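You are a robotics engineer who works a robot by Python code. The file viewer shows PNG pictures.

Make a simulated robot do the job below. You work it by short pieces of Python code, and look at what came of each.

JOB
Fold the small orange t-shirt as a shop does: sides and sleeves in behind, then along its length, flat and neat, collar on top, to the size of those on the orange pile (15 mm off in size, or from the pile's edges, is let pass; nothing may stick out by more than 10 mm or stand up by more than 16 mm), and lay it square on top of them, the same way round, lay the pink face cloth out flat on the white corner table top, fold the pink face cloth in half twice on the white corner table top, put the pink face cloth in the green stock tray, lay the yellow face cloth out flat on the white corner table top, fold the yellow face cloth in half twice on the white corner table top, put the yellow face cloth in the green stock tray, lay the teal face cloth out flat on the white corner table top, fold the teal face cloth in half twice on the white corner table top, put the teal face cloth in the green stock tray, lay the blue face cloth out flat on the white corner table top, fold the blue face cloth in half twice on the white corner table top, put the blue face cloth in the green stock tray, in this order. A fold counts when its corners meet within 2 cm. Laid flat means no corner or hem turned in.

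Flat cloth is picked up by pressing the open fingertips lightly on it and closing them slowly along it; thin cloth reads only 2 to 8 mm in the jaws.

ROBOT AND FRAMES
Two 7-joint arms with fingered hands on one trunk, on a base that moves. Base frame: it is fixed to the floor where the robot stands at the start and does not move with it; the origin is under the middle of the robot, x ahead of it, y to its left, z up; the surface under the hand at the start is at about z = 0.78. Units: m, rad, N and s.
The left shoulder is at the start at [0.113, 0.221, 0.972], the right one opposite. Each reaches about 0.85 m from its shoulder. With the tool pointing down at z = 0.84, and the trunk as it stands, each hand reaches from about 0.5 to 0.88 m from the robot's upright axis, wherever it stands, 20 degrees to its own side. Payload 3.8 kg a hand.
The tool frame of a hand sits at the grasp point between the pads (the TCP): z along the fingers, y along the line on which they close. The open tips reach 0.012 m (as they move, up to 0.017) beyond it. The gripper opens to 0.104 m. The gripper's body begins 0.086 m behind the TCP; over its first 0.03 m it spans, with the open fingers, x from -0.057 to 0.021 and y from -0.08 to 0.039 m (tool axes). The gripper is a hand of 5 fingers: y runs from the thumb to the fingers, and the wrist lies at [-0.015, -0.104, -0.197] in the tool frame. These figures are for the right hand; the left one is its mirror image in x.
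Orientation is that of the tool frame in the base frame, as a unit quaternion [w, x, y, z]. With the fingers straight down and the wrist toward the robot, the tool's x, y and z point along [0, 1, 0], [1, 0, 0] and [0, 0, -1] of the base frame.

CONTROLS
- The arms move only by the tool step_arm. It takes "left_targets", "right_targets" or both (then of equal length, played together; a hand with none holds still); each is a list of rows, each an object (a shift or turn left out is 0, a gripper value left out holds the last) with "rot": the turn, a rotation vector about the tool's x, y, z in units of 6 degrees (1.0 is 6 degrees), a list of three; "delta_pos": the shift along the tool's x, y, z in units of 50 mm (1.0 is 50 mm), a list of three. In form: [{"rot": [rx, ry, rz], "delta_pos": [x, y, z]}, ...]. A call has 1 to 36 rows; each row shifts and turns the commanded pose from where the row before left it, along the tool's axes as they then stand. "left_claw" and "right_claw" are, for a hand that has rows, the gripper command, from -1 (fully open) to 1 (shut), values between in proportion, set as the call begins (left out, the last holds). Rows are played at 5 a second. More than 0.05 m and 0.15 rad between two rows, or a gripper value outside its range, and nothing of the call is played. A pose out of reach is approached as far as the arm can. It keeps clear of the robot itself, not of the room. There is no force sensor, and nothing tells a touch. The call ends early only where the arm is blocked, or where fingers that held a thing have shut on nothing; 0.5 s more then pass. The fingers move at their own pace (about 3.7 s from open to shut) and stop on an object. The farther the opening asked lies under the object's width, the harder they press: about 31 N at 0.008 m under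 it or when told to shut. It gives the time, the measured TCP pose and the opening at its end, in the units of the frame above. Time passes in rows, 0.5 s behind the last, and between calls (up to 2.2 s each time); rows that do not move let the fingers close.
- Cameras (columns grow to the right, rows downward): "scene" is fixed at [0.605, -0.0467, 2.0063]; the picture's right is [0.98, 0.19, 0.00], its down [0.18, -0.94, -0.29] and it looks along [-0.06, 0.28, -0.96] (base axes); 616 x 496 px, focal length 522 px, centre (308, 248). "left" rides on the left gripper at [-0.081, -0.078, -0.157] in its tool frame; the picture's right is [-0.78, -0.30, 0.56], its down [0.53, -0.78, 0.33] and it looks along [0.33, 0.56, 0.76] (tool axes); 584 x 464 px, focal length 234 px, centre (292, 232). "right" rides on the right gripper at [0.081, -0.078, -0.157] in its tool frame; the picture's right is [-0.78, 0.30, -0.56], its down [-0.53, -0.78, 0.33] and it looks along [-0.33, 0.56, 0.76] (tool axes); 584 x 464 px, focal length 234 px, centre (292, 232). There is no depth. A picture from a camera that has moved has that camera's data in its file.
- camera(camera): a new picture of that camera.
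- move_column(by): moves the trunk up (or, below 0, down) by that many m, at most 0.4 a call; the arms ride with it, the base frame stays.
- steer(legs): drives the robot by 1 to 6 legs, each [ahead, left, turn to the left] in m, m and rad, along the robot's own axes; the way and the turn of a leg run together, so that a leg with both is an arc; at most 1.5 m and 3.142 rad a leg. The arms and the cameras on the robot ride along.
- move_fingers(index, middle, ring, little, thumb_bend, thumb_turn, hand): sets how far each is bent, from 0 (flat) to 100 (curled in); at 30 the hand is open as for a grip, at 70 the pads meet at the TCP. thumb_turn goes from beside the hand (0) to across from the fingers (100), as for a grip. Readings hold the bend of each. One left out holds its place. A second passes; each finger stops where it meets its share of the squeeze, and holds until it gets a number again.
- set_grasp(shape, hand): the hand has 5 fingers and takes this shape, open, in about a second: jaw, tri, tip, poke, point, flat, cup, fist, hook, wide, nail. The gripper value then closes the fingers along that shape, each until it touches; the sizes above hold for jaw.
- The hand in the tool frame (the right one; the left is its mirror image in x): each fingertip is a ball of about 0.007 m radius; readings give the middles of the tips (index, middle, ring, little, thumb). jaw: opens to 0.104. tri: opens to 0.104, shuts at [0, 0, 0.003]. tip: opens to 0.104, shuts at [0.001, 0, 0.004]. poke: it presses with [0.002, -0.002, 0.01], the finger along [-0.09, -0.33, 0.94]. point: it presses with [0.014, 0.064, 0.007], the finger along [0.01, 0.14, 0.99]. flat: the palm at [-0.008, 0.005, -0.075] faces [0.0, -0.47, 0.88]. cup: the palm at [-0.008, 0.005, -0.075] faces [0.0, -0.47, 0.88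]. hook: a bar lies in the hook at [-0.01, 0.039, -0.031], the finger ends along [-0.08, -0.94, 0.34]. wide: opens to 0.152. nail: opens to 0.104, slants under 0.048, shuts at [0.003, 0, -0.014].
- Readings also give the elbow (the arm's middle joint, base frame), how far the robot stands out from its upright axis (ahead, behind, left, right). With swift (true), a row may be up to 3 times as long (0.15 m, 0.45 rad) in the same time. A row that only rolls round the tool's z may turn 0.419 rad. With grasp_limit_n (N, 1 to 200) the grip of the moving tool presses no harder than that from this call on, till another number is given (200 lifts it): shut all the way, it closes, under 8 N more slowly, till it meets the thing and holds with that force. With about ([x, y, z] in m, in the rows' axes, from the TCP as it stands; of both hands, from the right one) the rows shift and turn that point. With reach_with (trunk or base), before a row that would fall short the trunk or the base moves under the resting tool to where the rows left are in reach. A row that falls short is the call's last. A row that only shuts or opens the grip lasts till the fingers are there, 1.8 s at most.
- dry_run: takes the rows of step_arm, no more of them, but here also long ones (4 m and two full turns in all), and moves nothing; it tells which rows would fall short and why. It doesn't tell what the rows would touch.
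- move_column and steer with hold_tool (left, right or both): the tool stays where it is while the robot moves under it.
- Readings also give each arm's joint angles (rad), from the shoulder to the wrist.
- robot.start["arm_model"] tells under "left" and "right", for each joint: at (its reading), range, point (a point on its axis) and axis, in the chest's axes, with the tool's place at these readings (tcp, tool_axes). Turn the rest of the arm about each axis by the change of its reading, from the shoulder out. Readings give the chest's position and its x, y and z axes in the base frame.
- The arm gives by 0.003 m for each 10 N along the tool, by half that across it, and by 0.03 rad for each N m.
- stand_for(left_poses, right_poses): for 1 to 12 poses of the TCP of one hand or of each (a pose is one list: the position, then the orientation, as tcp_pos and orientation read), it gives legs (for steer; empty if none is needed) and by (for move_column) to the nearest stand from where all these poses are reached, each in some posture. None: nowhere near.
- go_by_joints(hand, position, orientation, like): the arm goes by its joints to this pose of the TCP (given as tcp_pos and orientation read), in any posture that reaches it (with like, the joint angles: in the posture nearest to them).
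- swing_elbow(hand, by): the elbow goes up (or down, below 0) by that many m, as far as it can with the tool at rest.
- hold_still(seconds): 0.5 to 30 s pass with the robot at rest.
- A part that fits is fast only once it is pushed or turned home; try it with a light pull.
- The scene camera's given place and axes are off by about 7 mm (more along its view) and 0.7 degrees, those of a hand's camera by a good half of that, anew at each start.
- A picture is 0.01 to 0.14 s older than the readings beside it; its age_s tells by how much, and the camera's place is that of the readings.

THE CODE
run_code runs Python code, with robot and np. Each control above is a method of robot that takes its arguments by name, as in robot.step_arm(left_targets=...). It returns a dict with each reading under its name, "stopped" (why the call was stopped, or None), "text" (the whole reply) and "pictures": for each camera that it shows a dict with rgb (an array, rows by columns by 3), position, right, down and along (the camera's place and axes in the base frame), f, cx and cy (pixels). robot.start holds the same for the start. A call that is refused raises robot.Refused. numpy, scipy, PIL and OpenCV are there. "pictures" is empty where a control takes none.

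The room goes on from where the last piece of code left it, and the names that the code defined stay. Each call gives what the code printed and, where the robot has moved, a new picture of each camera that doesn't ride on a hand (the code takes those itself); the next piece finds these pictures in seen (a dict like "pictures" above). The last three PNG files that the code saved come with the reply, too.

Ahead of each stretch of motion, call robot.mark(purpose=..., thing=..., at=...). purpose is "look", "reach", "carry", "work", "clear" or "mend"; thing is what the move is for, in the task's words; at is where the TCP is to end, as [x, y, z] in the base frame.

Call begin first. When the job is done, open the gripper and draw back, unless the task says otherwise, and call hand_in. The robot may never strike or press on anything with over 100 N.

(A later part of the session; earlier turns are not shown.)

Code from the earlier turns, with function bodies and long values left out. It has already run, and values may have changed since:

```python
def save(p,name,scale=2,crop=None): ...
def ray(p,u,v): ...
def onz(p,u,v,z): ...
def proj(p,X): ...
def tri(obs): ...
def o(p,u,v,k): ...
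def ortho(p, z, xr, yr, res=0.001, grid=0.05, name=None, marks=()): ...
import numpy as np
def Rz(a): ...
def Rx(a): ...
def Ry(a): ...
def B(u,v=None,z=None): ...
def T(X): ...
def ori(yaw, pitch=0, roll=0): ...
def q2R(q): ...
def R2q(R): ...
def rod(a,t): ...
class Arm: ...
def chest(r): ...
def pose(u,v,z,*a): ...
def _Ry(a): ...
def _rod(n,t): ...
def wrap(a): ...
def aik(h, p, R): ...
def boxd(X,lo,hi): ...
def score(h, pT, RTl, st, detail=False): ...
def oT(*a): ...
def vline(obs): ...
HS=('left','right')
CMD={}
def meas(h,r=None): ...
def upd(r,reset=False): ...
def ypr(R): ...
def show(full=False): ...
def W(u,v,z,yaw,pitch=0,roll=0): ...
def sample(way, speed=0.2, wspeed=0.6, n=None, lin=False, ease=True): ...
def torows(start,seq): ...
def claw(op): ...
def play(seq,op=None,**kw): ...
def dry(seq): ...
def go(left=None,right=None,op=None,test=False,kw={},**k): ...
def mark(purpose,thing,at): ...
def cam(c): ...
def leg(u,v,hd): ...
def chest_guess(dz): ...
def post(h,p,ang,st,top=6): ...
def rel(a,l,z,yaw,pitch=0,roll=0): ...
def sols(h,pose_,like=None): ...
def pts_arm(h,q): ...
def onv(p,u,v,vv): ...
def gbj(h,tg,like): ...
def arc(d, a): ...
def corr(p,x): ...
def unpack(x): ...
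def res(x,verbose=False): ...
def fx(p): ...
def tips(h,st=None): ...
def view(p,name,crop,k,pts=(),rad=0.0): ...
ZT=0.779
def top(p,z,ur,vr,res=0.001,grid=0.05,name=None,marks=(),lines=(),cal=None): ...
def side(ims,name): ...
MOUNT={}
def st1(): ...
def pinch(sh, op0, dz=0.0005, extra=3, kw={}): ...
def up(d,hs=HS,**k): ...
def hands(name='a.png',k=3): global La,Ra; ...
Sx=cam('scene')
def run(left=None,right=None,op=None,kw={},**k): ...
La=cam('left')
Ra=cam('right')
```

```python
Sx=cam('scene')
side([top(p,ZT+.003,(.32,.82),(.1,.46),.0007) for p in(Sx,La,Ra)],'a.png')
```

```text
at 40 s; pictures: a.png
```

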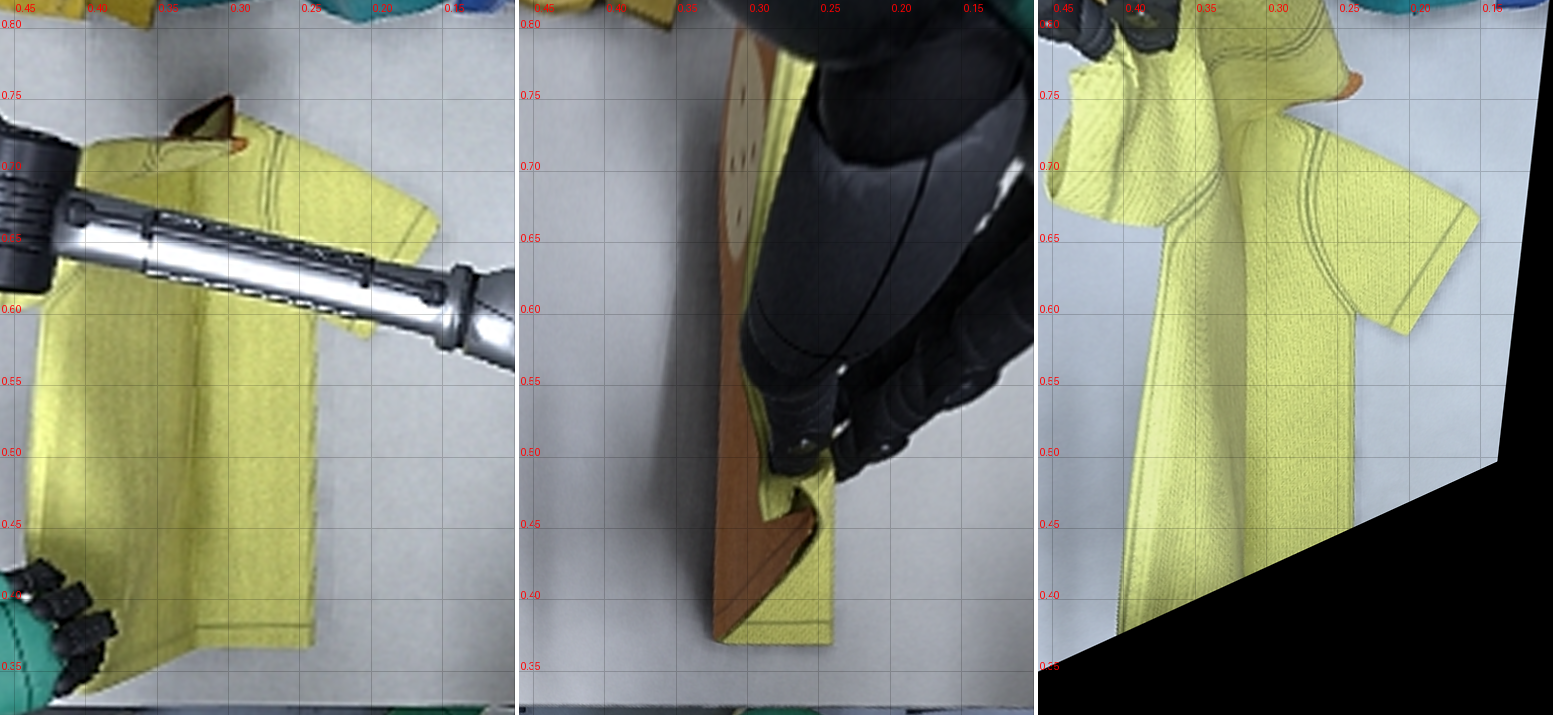

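```python
run([W(.396,.28,.958,-75),W(.395,.215,.897,-75)],[W(.645,.28,1.028,75),W(.643,.21,.962,75)],speed=.11)
show();La=cam('left');Ra=cam('right');side([view(La,'a.png',(0,0,584,464),1.3),view(Ra,'a.png',(0,0,584,464),1.3)],'a.png')
Sx=cam('scene')
side([top(p,ZT+.003,(.32,.82),(.1,.46),.0007) for p in(Sx,La,Ra)],'b.png')
```

```text
left T [0.3951 0.2147 0.8963] ypr [-74.8  -0.    0.4] err [ 0.1 -0.3 -0.7] open 0.0 elb [0.13 0.5  0.99] q [ 1.    0.04 -1.24  1.8   1.26 -1.39 -0.56]
right T [0.6427 0.2094 0.9618] ypr [75.   0.2  0.1] err [-0.3 -0.6 -0.2] open 0.0 elb [ 0.47 -0.18  1.2 ] q [ 1.12  1.78 -1.1   2.09  1.77 -0.8  -0.24]
t 41.9 base [0.089 0.163] 46.0 chest [0.087 0.166 1.176] pitch 6.6 [-0.248, 0.209]
at 42 s; pictures: scene, a.png, b.png
```

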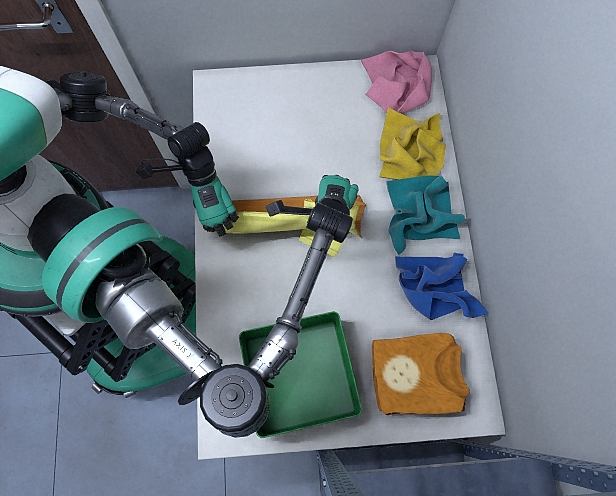

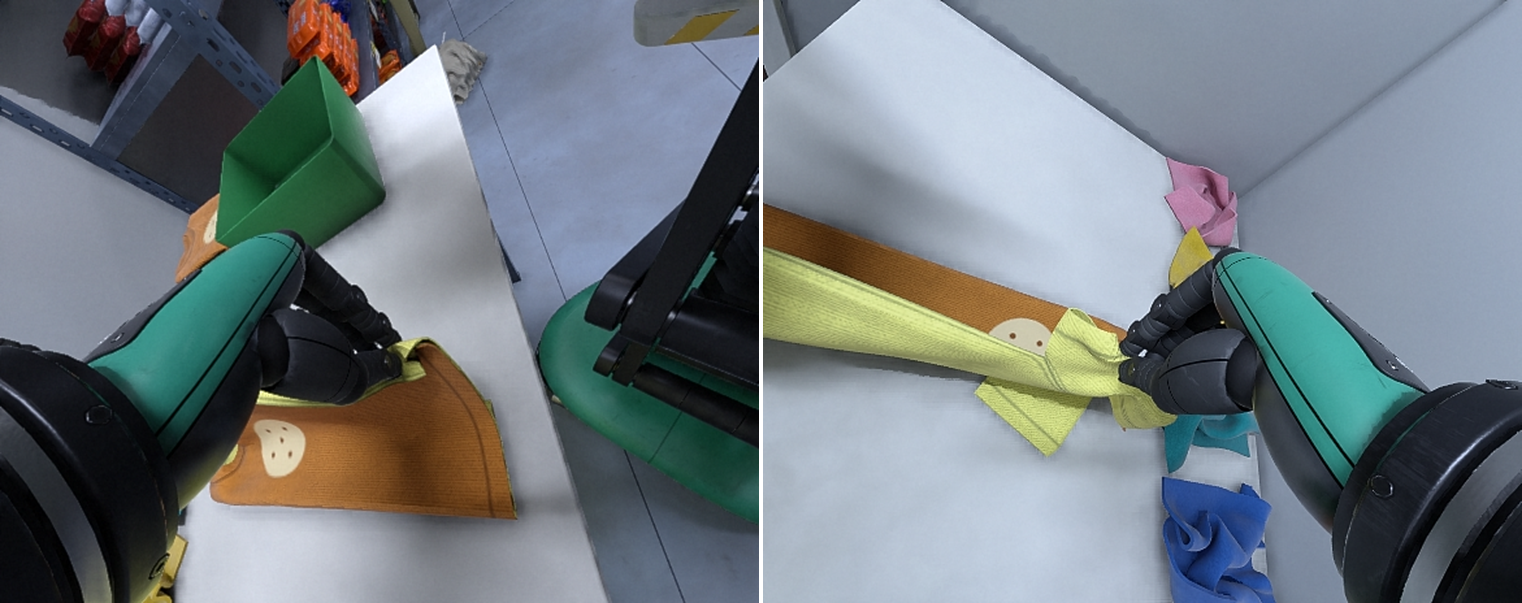

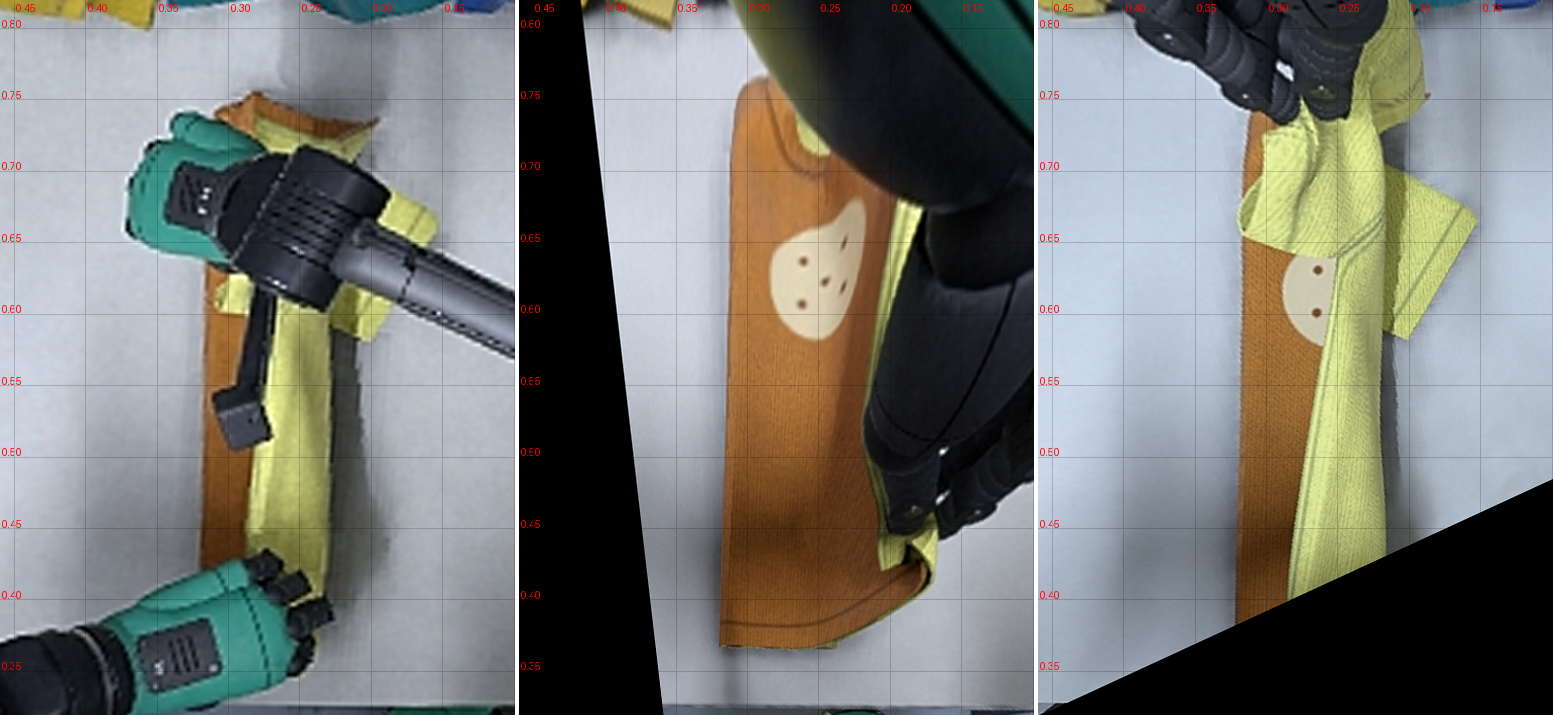

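```python
run([W(.395,.15,.838,-75),W(.395,.112,.802,-75)],[W(.643,.135,.888,75),W(.643,.075,.828,75)],speed=.11)
mark('clear','small orange t-shirt',W(.395,.112,.83,-75))
def hold(n,op,hs=None):
    return play({h:[CMD[h]]*n for h in (hs or op)},op)
hold(4,{'left':.035,'right':.035})
show();hands('a.png',2.5)
```

```text
left T [0.3952 0.1125 0.802 ] ypr [-75.    0.    0.1] err [0.2 0.5 0. ] open 0.0357 elb [0.16 0.46 0.99] q [ 0.99 -0.14 -1.58  1.58  1.16 -1.08 -0.48]
right T [0.6425 0.0744 0.8282] ypr [75.  -0.1  0.2] err [-0.5 -0.6  0.2] open 0.0366 elb [ 0.42 -0.21  1.21] q [ 1.19  1.96 -1.67  1.98  2.17 -0.49 -0.99]
t 46.0 base [0.089 0.163] 46.0 chest [0.087 0.166 1.175] pitch 6.7 [-0.248, 0.209]
at 46 s; pictures: scene, a.png
```

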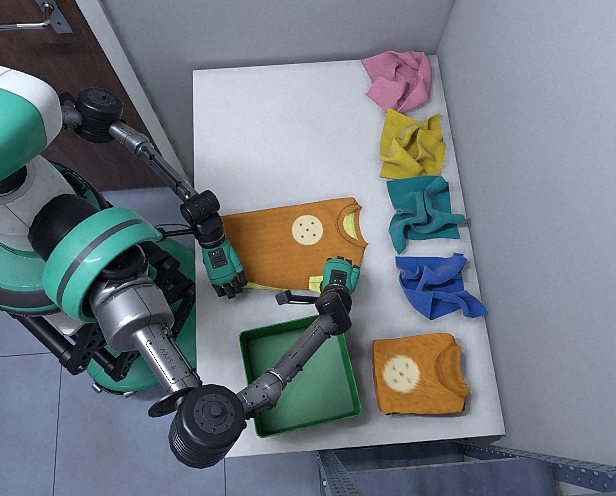

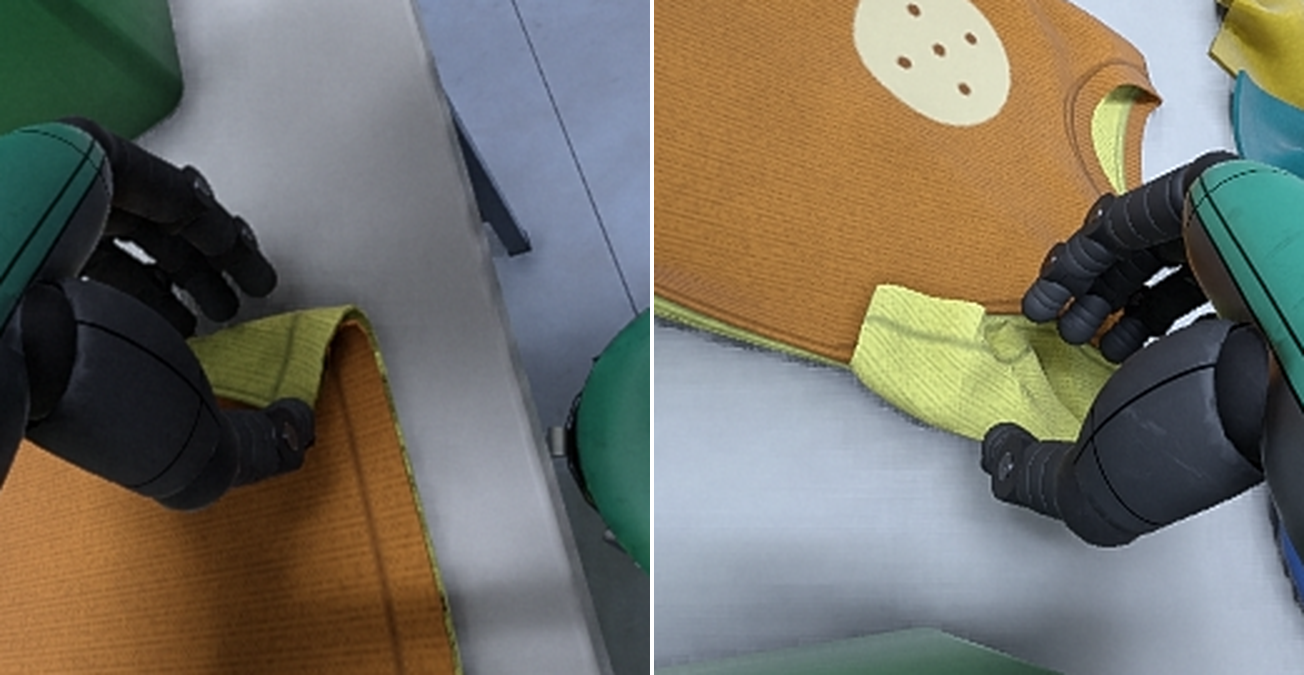

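```python
Sx=cam('scene')
side([top(p,ZT+.005,(.32,.82),(.0,.36),.0007,marks=T(tips('left'))[[0,1,4]]) for p in(Sx,La,Ra)],'b.png')
```

```text
at 46 s; pictures: b.png
```

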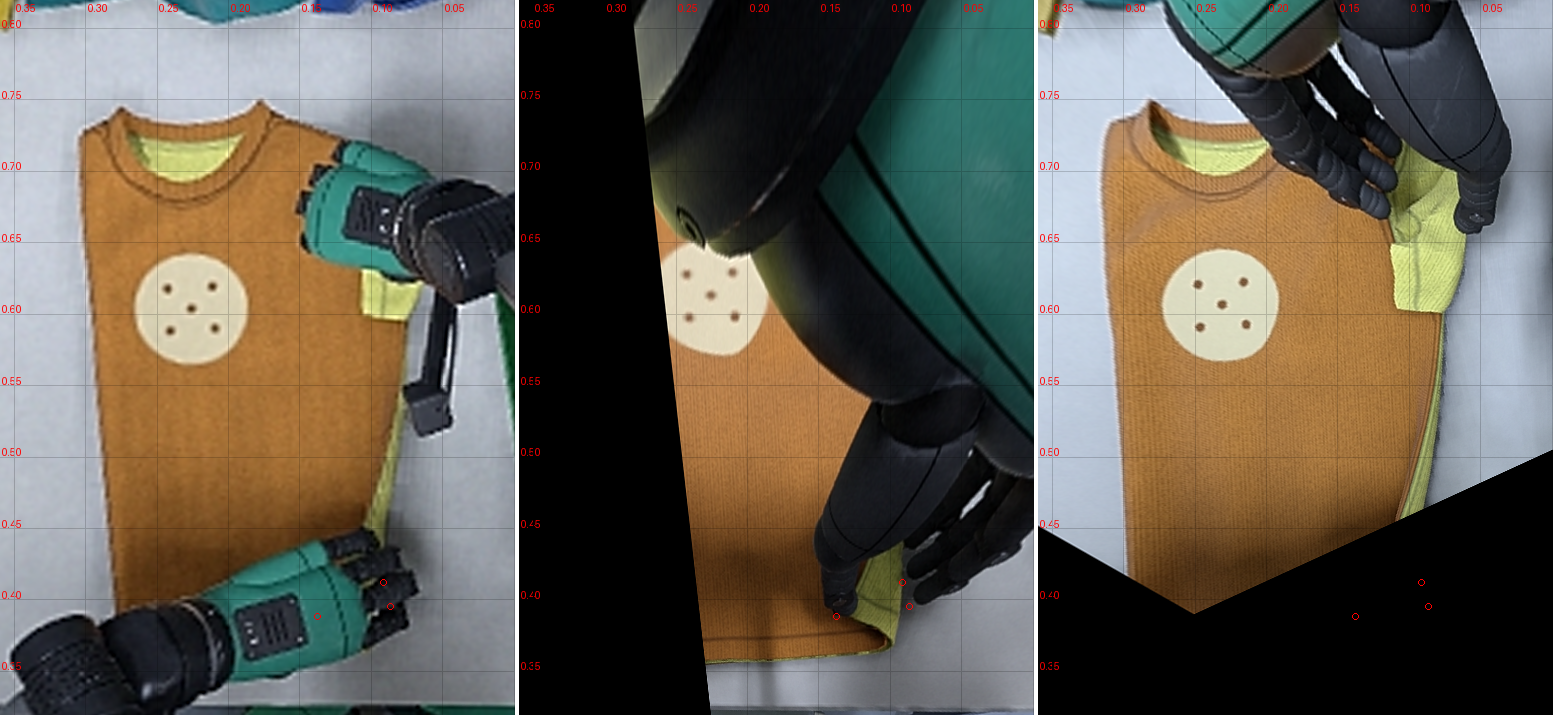

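```python
mark('work','small orange t-shirt',W(.392,.055,.80,-80))
run([W(.394,.104,.798,-75),W(.392,.058,.798,-78),W(.391,.052,.806,-79)],[W(.652,.085,.835,78),W(.70,.135,.825,92),W(.708,.144,.818,94)],speed=.07)
show();hands('a.png',2.5)
```

```text
left T [0.3913 0.052  0.8052] ypr [-78.9  -0.1   0.2] err [ 0.3  0.  -0.8] open 0.0357 elb [0.17 0.41 0.98] q [ 0.91 -0.3  -1.59  1.48  1.1  -1.12 -0.5 ]
right T [0.7075 0.1436 0.8176] ypr [93.7 -0.1  0.2] err [-0.5 -0.4 -0.4] open 0.0366 elb [ 0.5  -0.15  1.16] q [ 1.26  1.58 -1.6   1.56  2.27 -0.79 -1.27]
t 48.2 base [0.089 0.163] 46.0 chest [0.087 0.166 1.175] pitch 6.6 [-0.248, 0.209]
at 48 s; pictures: scene, a.png
```

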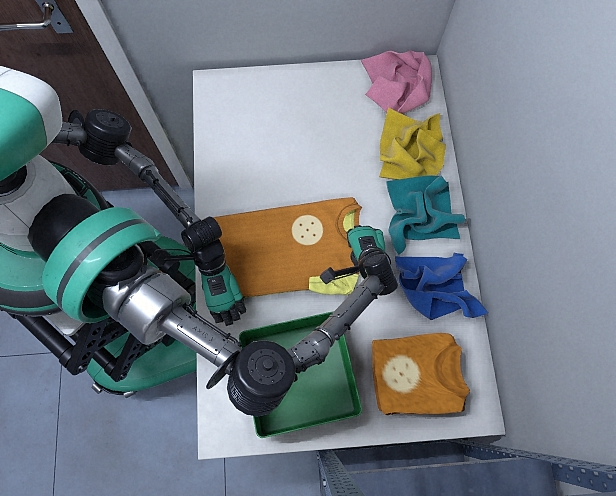

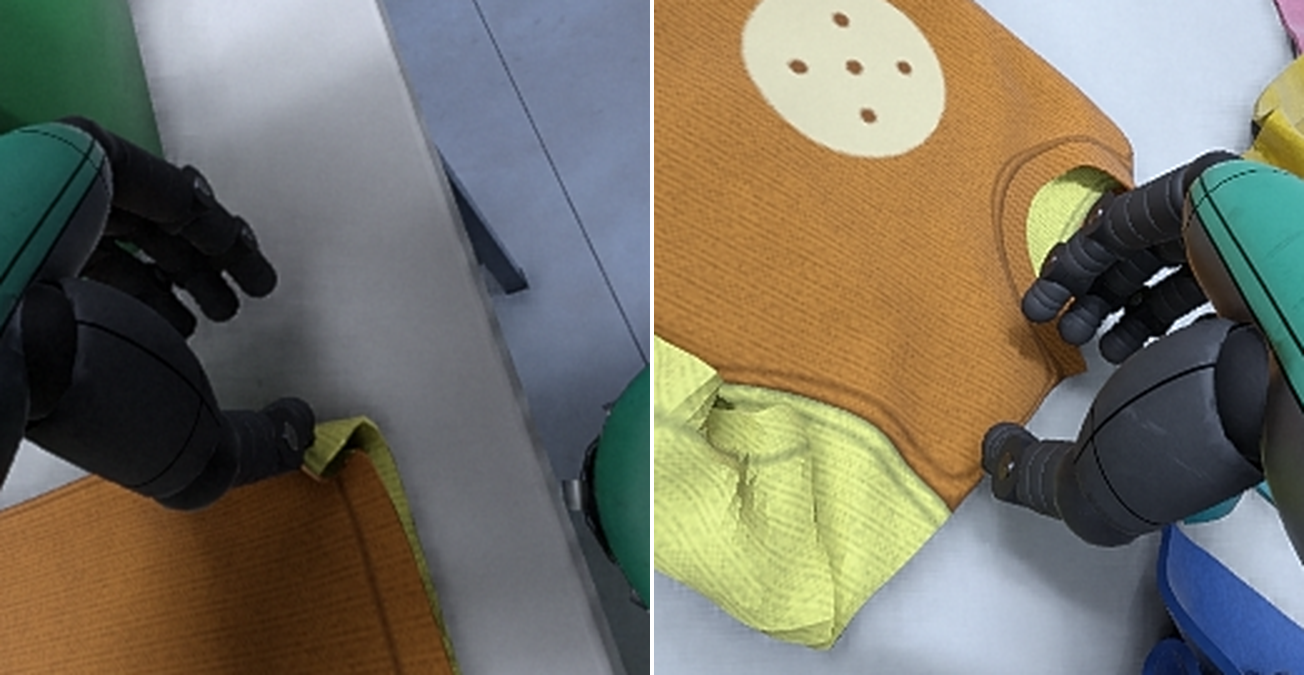

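```python
mark('reach','small orange t-shirt',W(.383,.122,.79,-86))
run([W(.390,.048,.825,-80),W(.386,.09,.835,-84),W(.383,.122,.818,-86)],speed=.1)
La=cam('left');Sx=cam('scene')
side([top(La,ZT+.003,(.33,.53),(.02,.32),.0005,.02,marks=T(tips('left'))[[0,1,4]],cal=MOUNT['left']),top(Ra,ZT+.003,(.56,.78),(.02,.32),.0005,.02,marks=T(tips('right'))[[0,1,4]],cal=MOUNT['right']),top(Sx,ZT+.003,(.33,.78),(.02,.32),.001)],'b.png')
```

```text
at 50 s; pictures: scene, b.png
```

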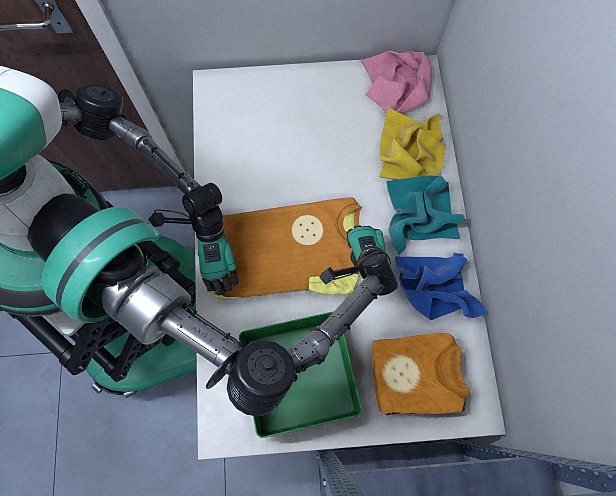

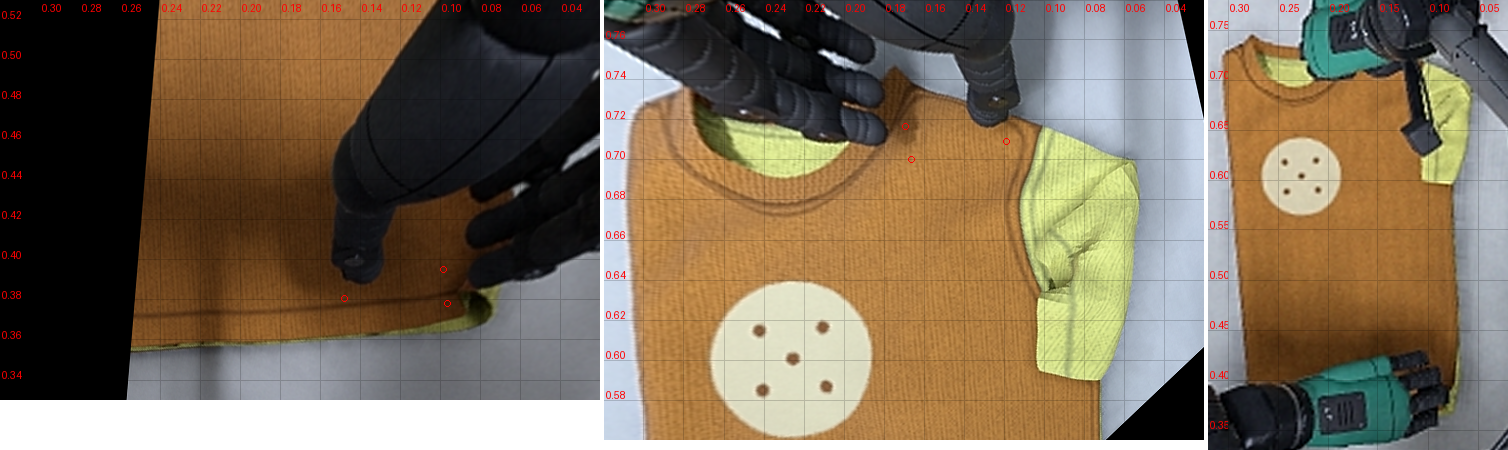

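```python
def touch(ps,z0,want=0.002,zmin=None,step=0.002):
    # ps {hand:(u,v,yaw[,pitch,roll])}; z0 float or dict
    z={h:(z0[h] if isinstance(z0,dict) else z0) for h in ps};lo={h:(zmin or z[h]-0.008) for h in ps}
    f=lambda h:W(ps[h][0],ps[h][1],z[h],*ps[h][2:])
    go(**{h:[(f(h)[0]+np.array([0,0,.008]),f(h)[1]),f(h)] if CMD[h][0][2]>z[h]+.016 else [f(h),f(h)] for h in ps},speed=.05)
    for i in range(5):
        e={h:meas(h)[0][2]-z[h] for h in ps};print({h:(round(z[h],4),round(e[h]*1000,1)) for h in ps})
        todo=[h for h in ps if e[h]<want-0.0006 and z[h]>lo[h]+1e-6]
        if not todo: break
        for h in todo: z[h]=max(lo[h],z[h]-(step*1.5 if e[h]<0.0006 else step*.75))
        go(**{h:[f(h)] for h in todo},n=1)
touch({'left':(.391,.126,-86),'right':(.707,.143,94)},.7875)
mark('work','small orange t-shirt',W(.385,.272,.94,-86))
pinch({'left':-1,'right':1},.036);st1();hands('a.png',2.5);show()
```

```text
{'left': (0.7875, np.float64(2.5)), 'right': (0.7875, np.float64(2.3))}
l cz 0.7880 err [-0.6 -1.   2.8] op 0.0 tipz [0.7864 0.7867 0.7861] b [69.0, 71.0, 72.0, 72.0, 70.0, 100.0] | r cz 0.7880 err [-0.8 -0.7  2.1] op 0.0 tipz [0.786  0.7862 0.7876] b [70.0, 71.0, 72.0, 72.0, 71.0, 100.0]
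left T [0.3892 0.1414 0.7908] ypr [-86.    0.1  -0. ] err [-0.6 -1.   2.8] open 0.0 elb [0.15 0.47 0.99] q [ 0.99 -0.1  -1.54  1.53  1.32 -1.14 -0.79]
right T [0.7051 0.1588 0.7901] ypr [94.1 -0.1  0. ] err [-0.8 -0.7  2.1] open 0.0 elb [ 0.51 -0.13  1.15] q [ 1.22  1.51 -1.61  1.52  2.3  -0.73 -1.3 ]
t 53.6 base [0.089 0.163] 46.0 chest [0.086 0.166 1.176] pitch 6.6 [-0.248, 0.209]
at 54 s; pictures: scene, a.png
```

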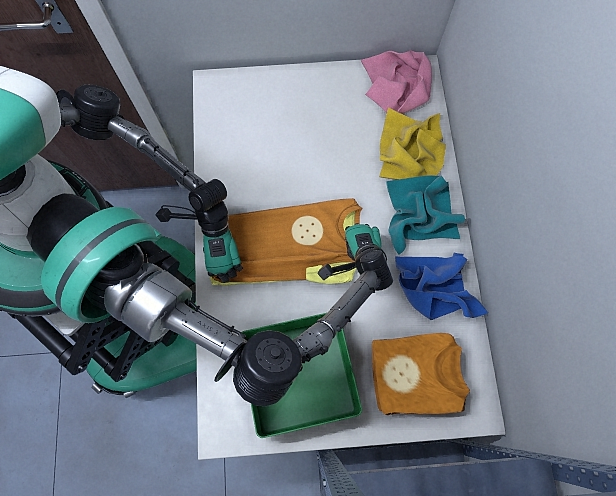

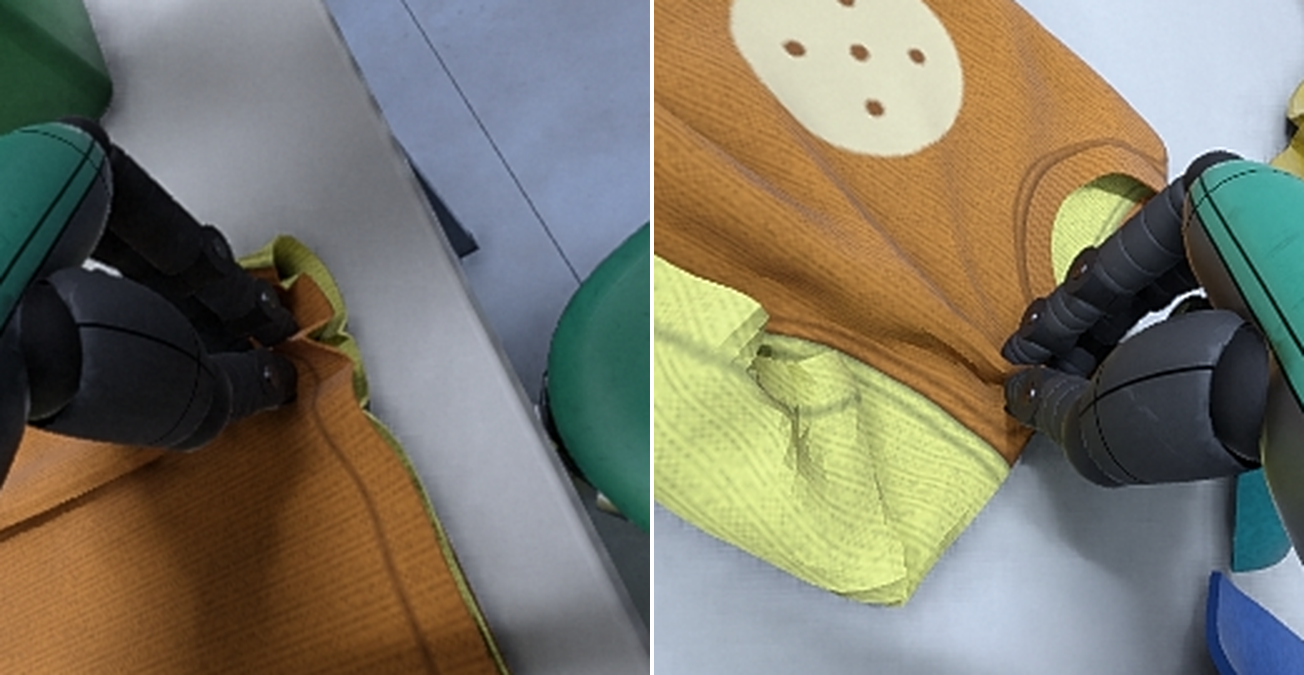

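```python
run([W(.388,.155,.82,-86),W(.386,.215,.89,-86),W(.384,.268,.939,-86)],[W(.706,.175,.82,94),W(.704,.24,.89,94),W(.703,.298,.941,94)],speed=.11)
show();La=cam('left');Ra=cam('right');side([view(La,'a.png',(0,0,584,464),1.3),view(Ra,'a.png',(0,0,584,464),1.3)],'a.png')
Sx=cam('scene')
side([top(p,ZT+.003,(.32,.82),(.1,.46),.0007) for p in(Sx,La,Ra)],'b.png')
```

```text
left T [0.384  0.2674 0.9388] ypr [-85.9   0.2  -0. ] err [ 0.  -0.6 -0.2] open 0.0 elb [0.13 0.56 1.06] q [ 1.26  0.17 -1.28  1.78  1.65 -1.38 -0.78]
right T [0.7027 0.2976 0.9414] ypr [94.1 -0.2  0. ] err [-0.3 -0.4  0.4] open 0.0 elb [ 0.54 -0.08  1.16] q [ 1.54  1.31 -1.48  1.58  1.93 -0.99 -0.7 ]
t 58.8 base [0.089 0.163] 46.0 chest [0.087 0.166 1.175] pitch 6.6 [-0.248, 0.209]
at 60 s; pictures: scene, a.png, b.png
```

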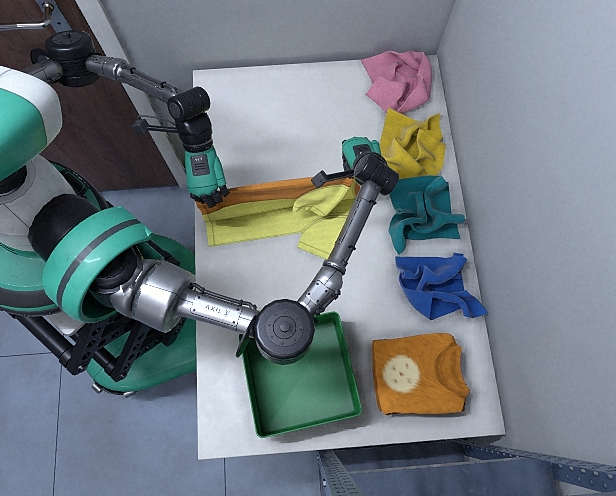

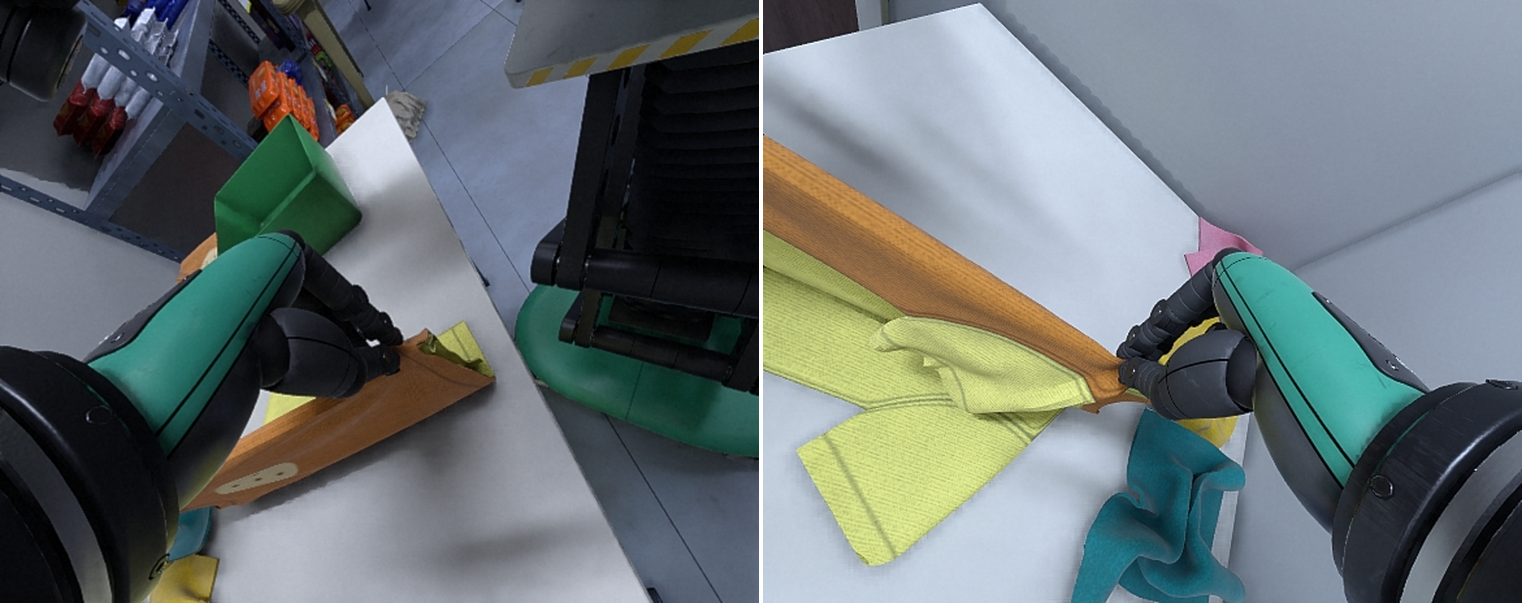

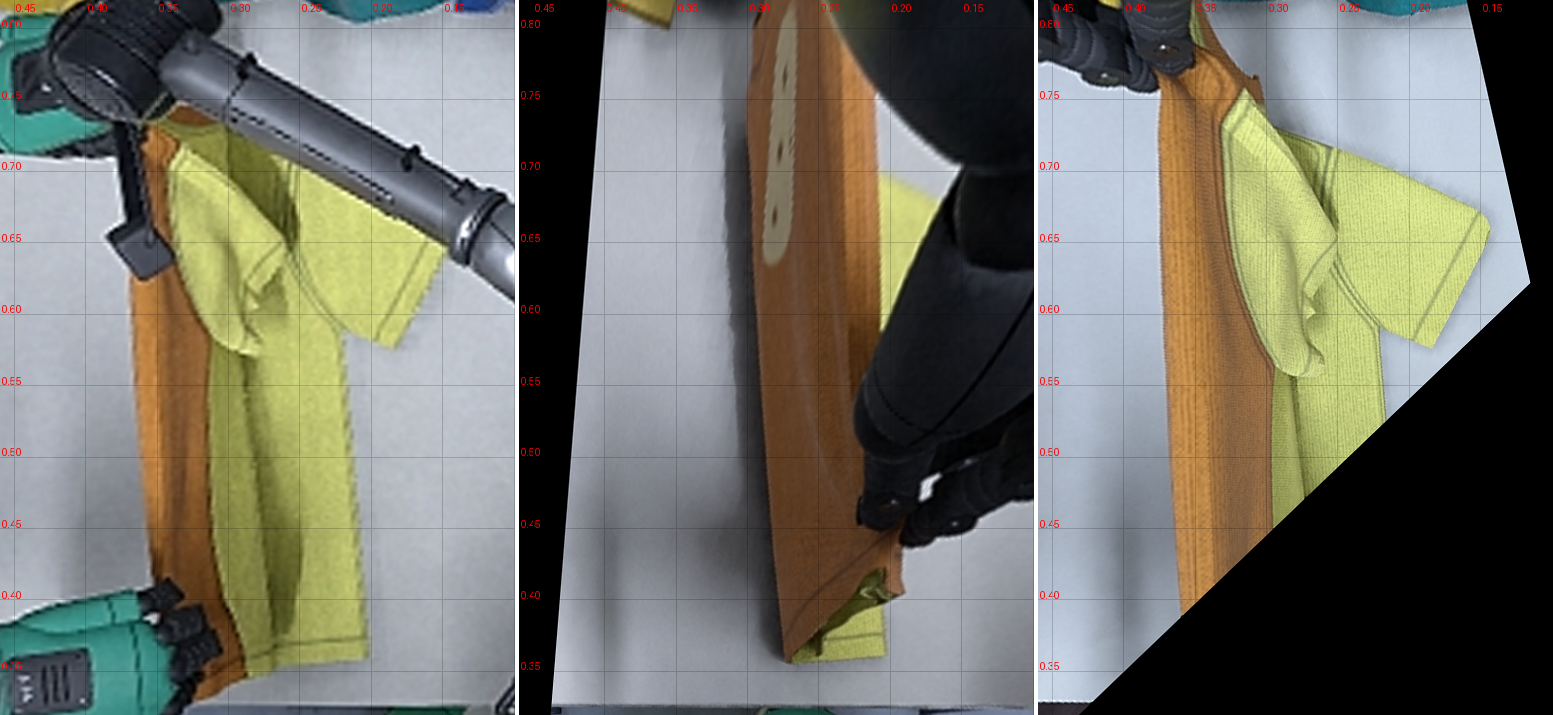

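```python
side([view(Ra,'a.png',(60,210,300,350),4.5),view(Sx,'a.png',(285,170,375,260),7)],'a.png')
view(La,'b.png',(280,230,400,320),7);
```

```text
at 60 s; pictures: a.png, b.png
```

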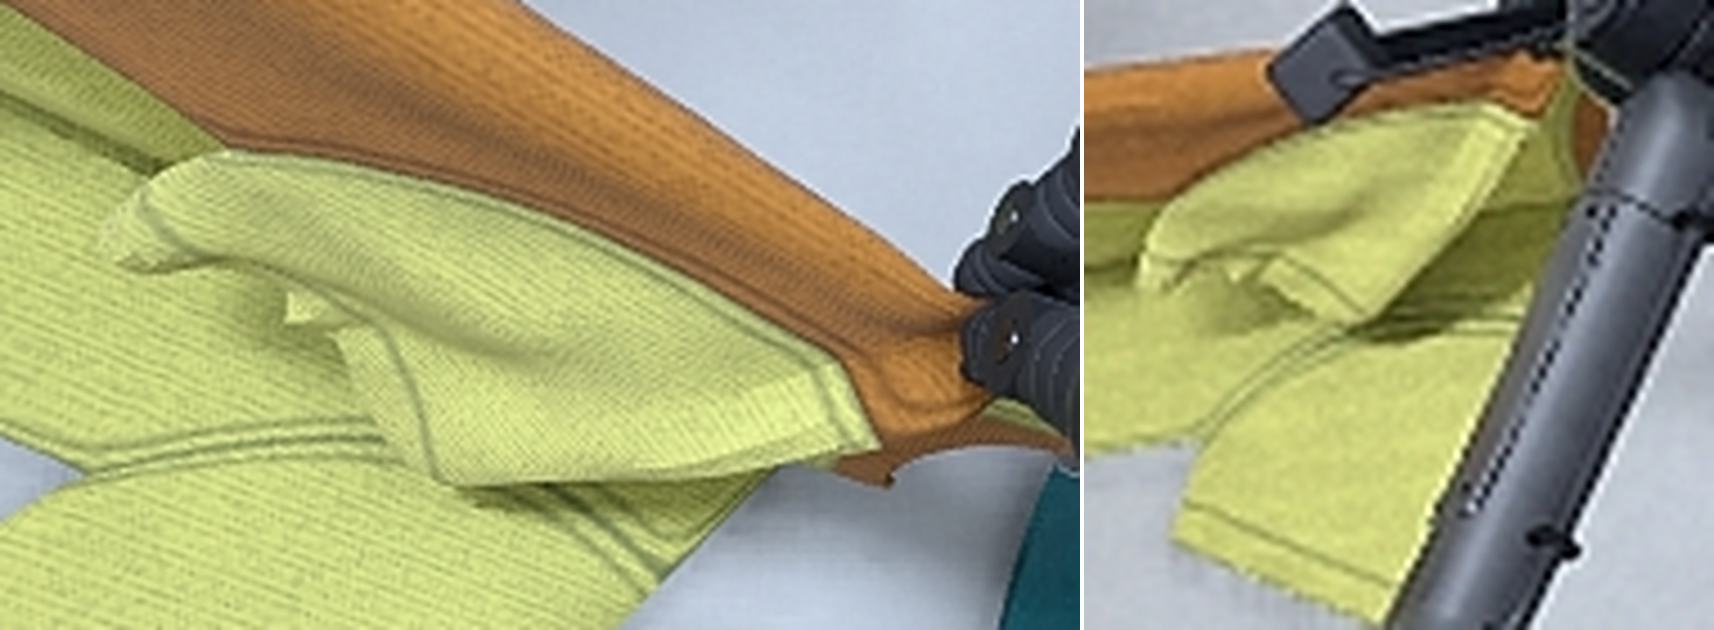

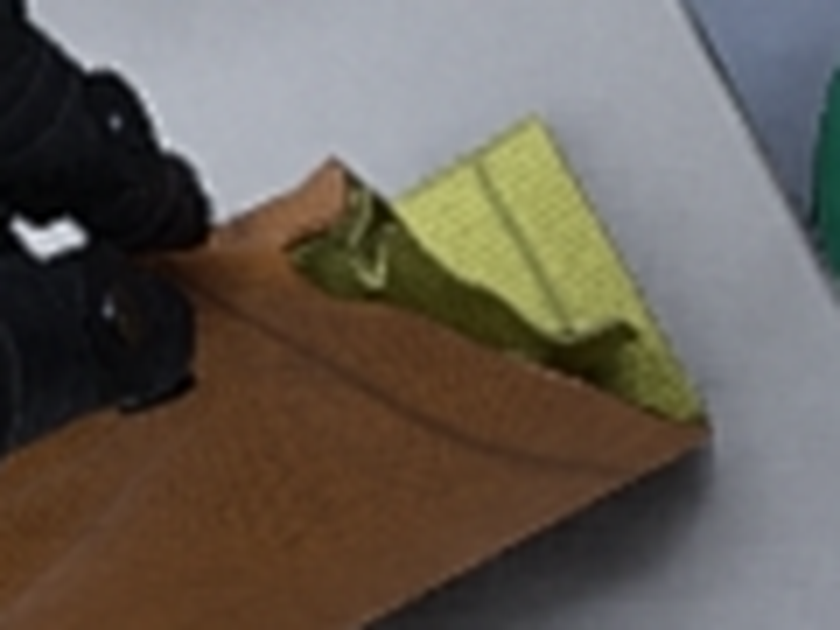

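```python
mark('work','small orange t-shirt',W(.394,.125,.803,-86))
run([W(.386,.245,.925,-86,-5),W(.388,.222,.904,-86,-10)],[W(.705,.274,.927,94,15),W(.707,.251,.906,94,30)],speed=.08)
show();La=cam('left');Ra=cam('right');side([view(La,'a.png',(100,100,484,464),1.6),view(Ra,'a.png',(0,100,400,464),2)],'a.png')
```

```text
left T [0.3882 0.2217 0.9036] ypr [-86.  -10.1   0.1] err [ 0.2 -0.3 -0.4] open 0.0 elb [0.17 0.52 1.06] q [ 1.3  -0.01 -1.43  1.73  1.48 -1.38 -0.63]
right T [0.7068 0.2505 0.9059] ypr [93.9 30.1 -0.1] err [-0.2 -0.5 -0.1] open 0.0 elb [ 0.46 -0.11  1.  ] q [ 0.06  0.92  0.25  1.55  1.96 -1.12 -1.2 ]
t 63.3 base [0.089 0.163] 46.0 chest [0.087 0.166 1.176] pitch 6.6 [-0.248, 0.209]
at 64 s; pictures: scene, a.png
```

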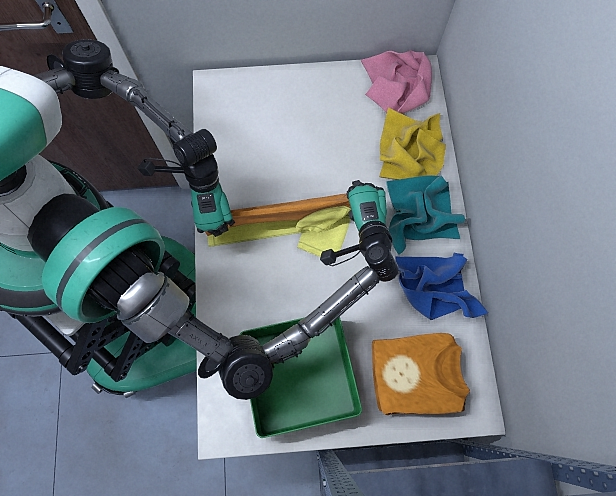

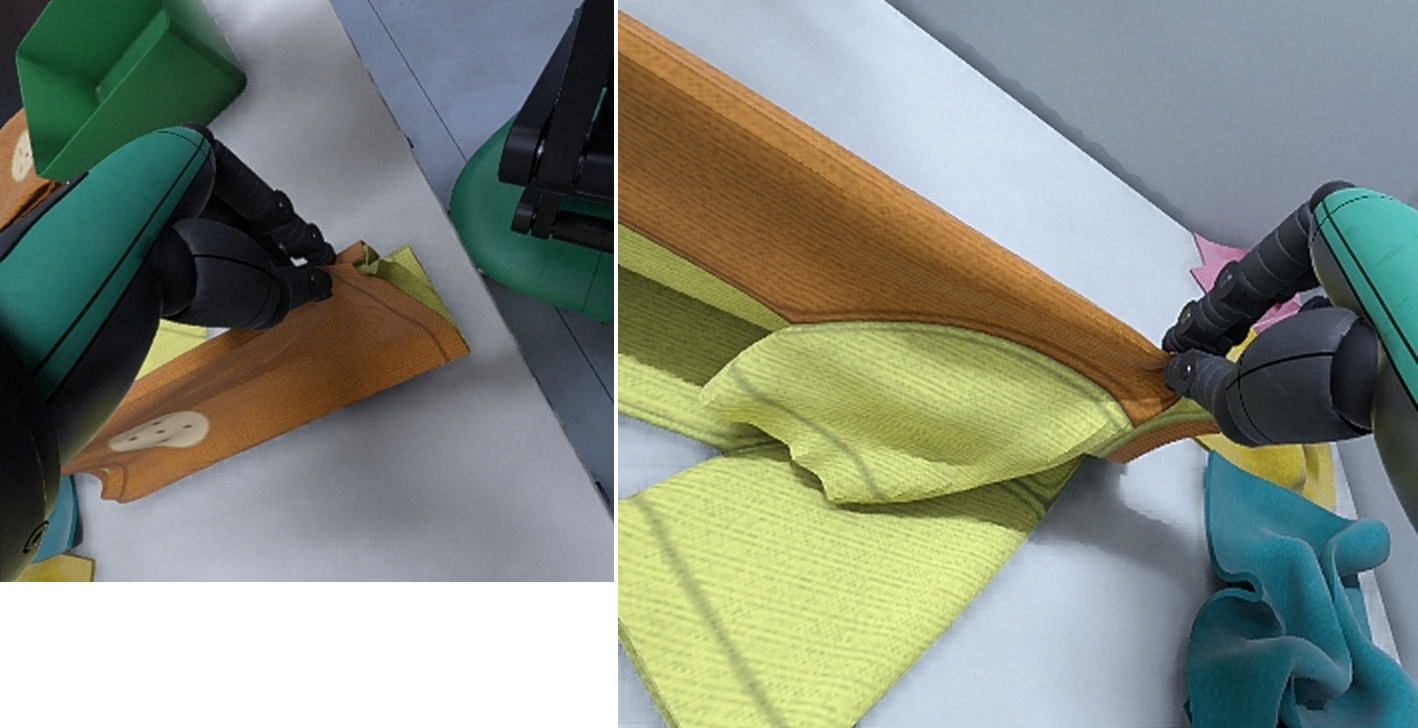

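```python
run([W(.391,.165,.853,-86,-15)],[W(.710,.194,.857,94,15)],speed=.08)
show();La=cam('left');Ra=cam('right');side([view(La,'a.png',(100,100,484,464),1.6),view(Ra,'a.png',(0,100,400,464),2)],'a.png')
```

```text
left T [0.3913 0.1648 0.8532] ypr [-86.2 -15.   -0. ] err [ 0.3 -0.2  0.2] open 0.0 elb [0.2  0.47 1.07] q [ 1.3  -0.2  -1.61  1.59  1.39 -1.29 -0.54]
right T [0.7099 0.1935 0.8571] ypr [94.  15.  -0.2] err [-0.1 -0.5  0.1] open 0.0 elb [ 0.46 -0.14  1.03] q [-0.06  1.03  0.26  1.55  1.85 -1.15 -1.16]
t 67.5 base [0.089 0.163] 46.0 chest [0.087 0.166 1.176] pitch 6.6 [-0.248, 0.209]
at 68 s; pictures: scene, a.png
```

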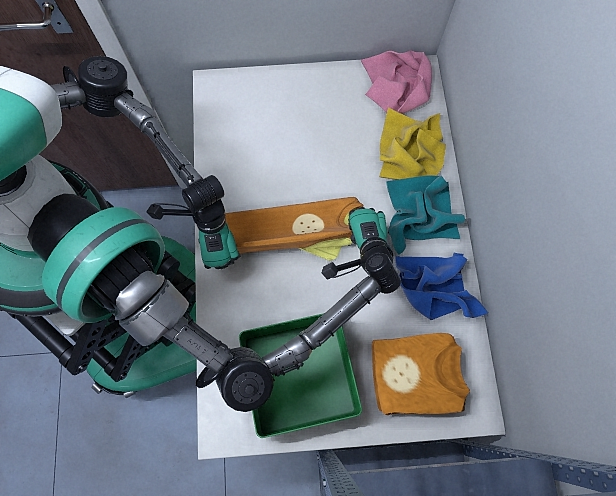

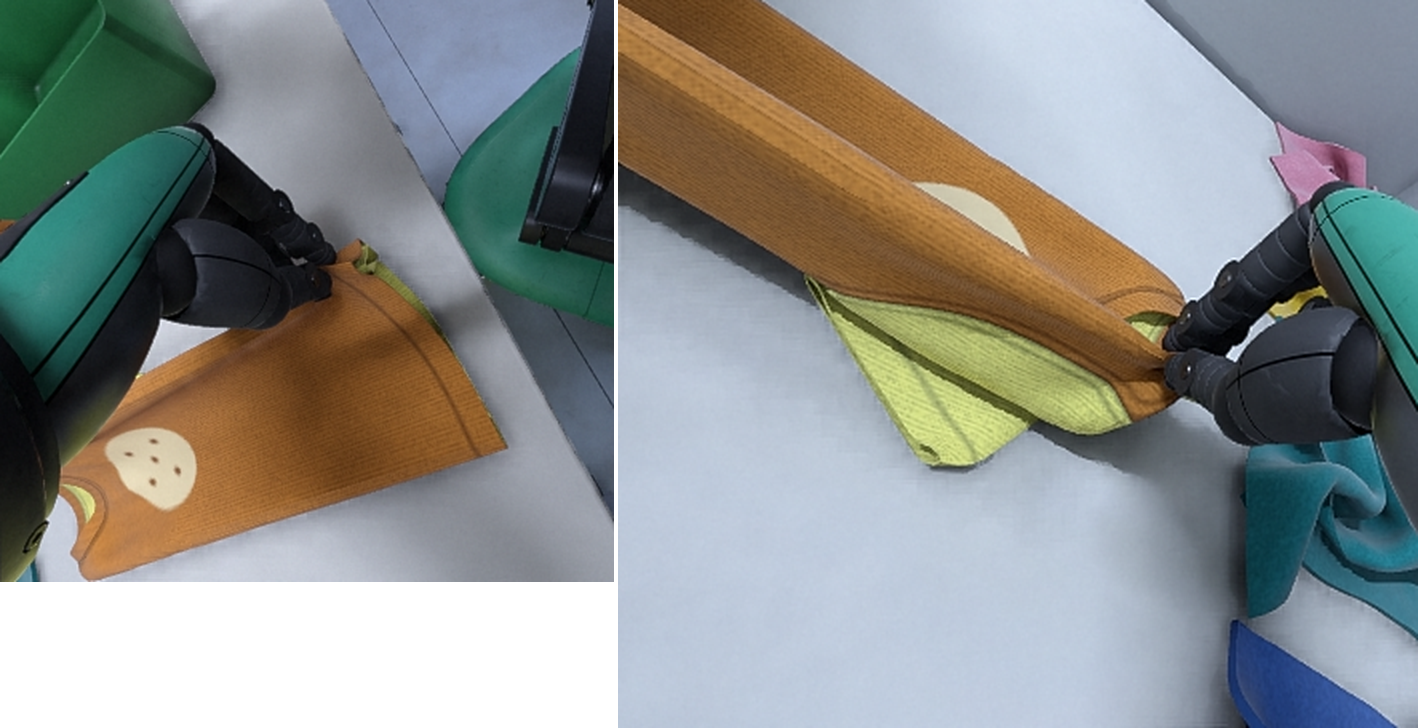

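```python
Sx=cam('scene')
side([top(p,ZT+.005,(.32,.80),(.08,.36),.0006,.02) for p in(Sx,La,Ra)],'b.png')
```

```text
at 70 s; pictures: b.png
```

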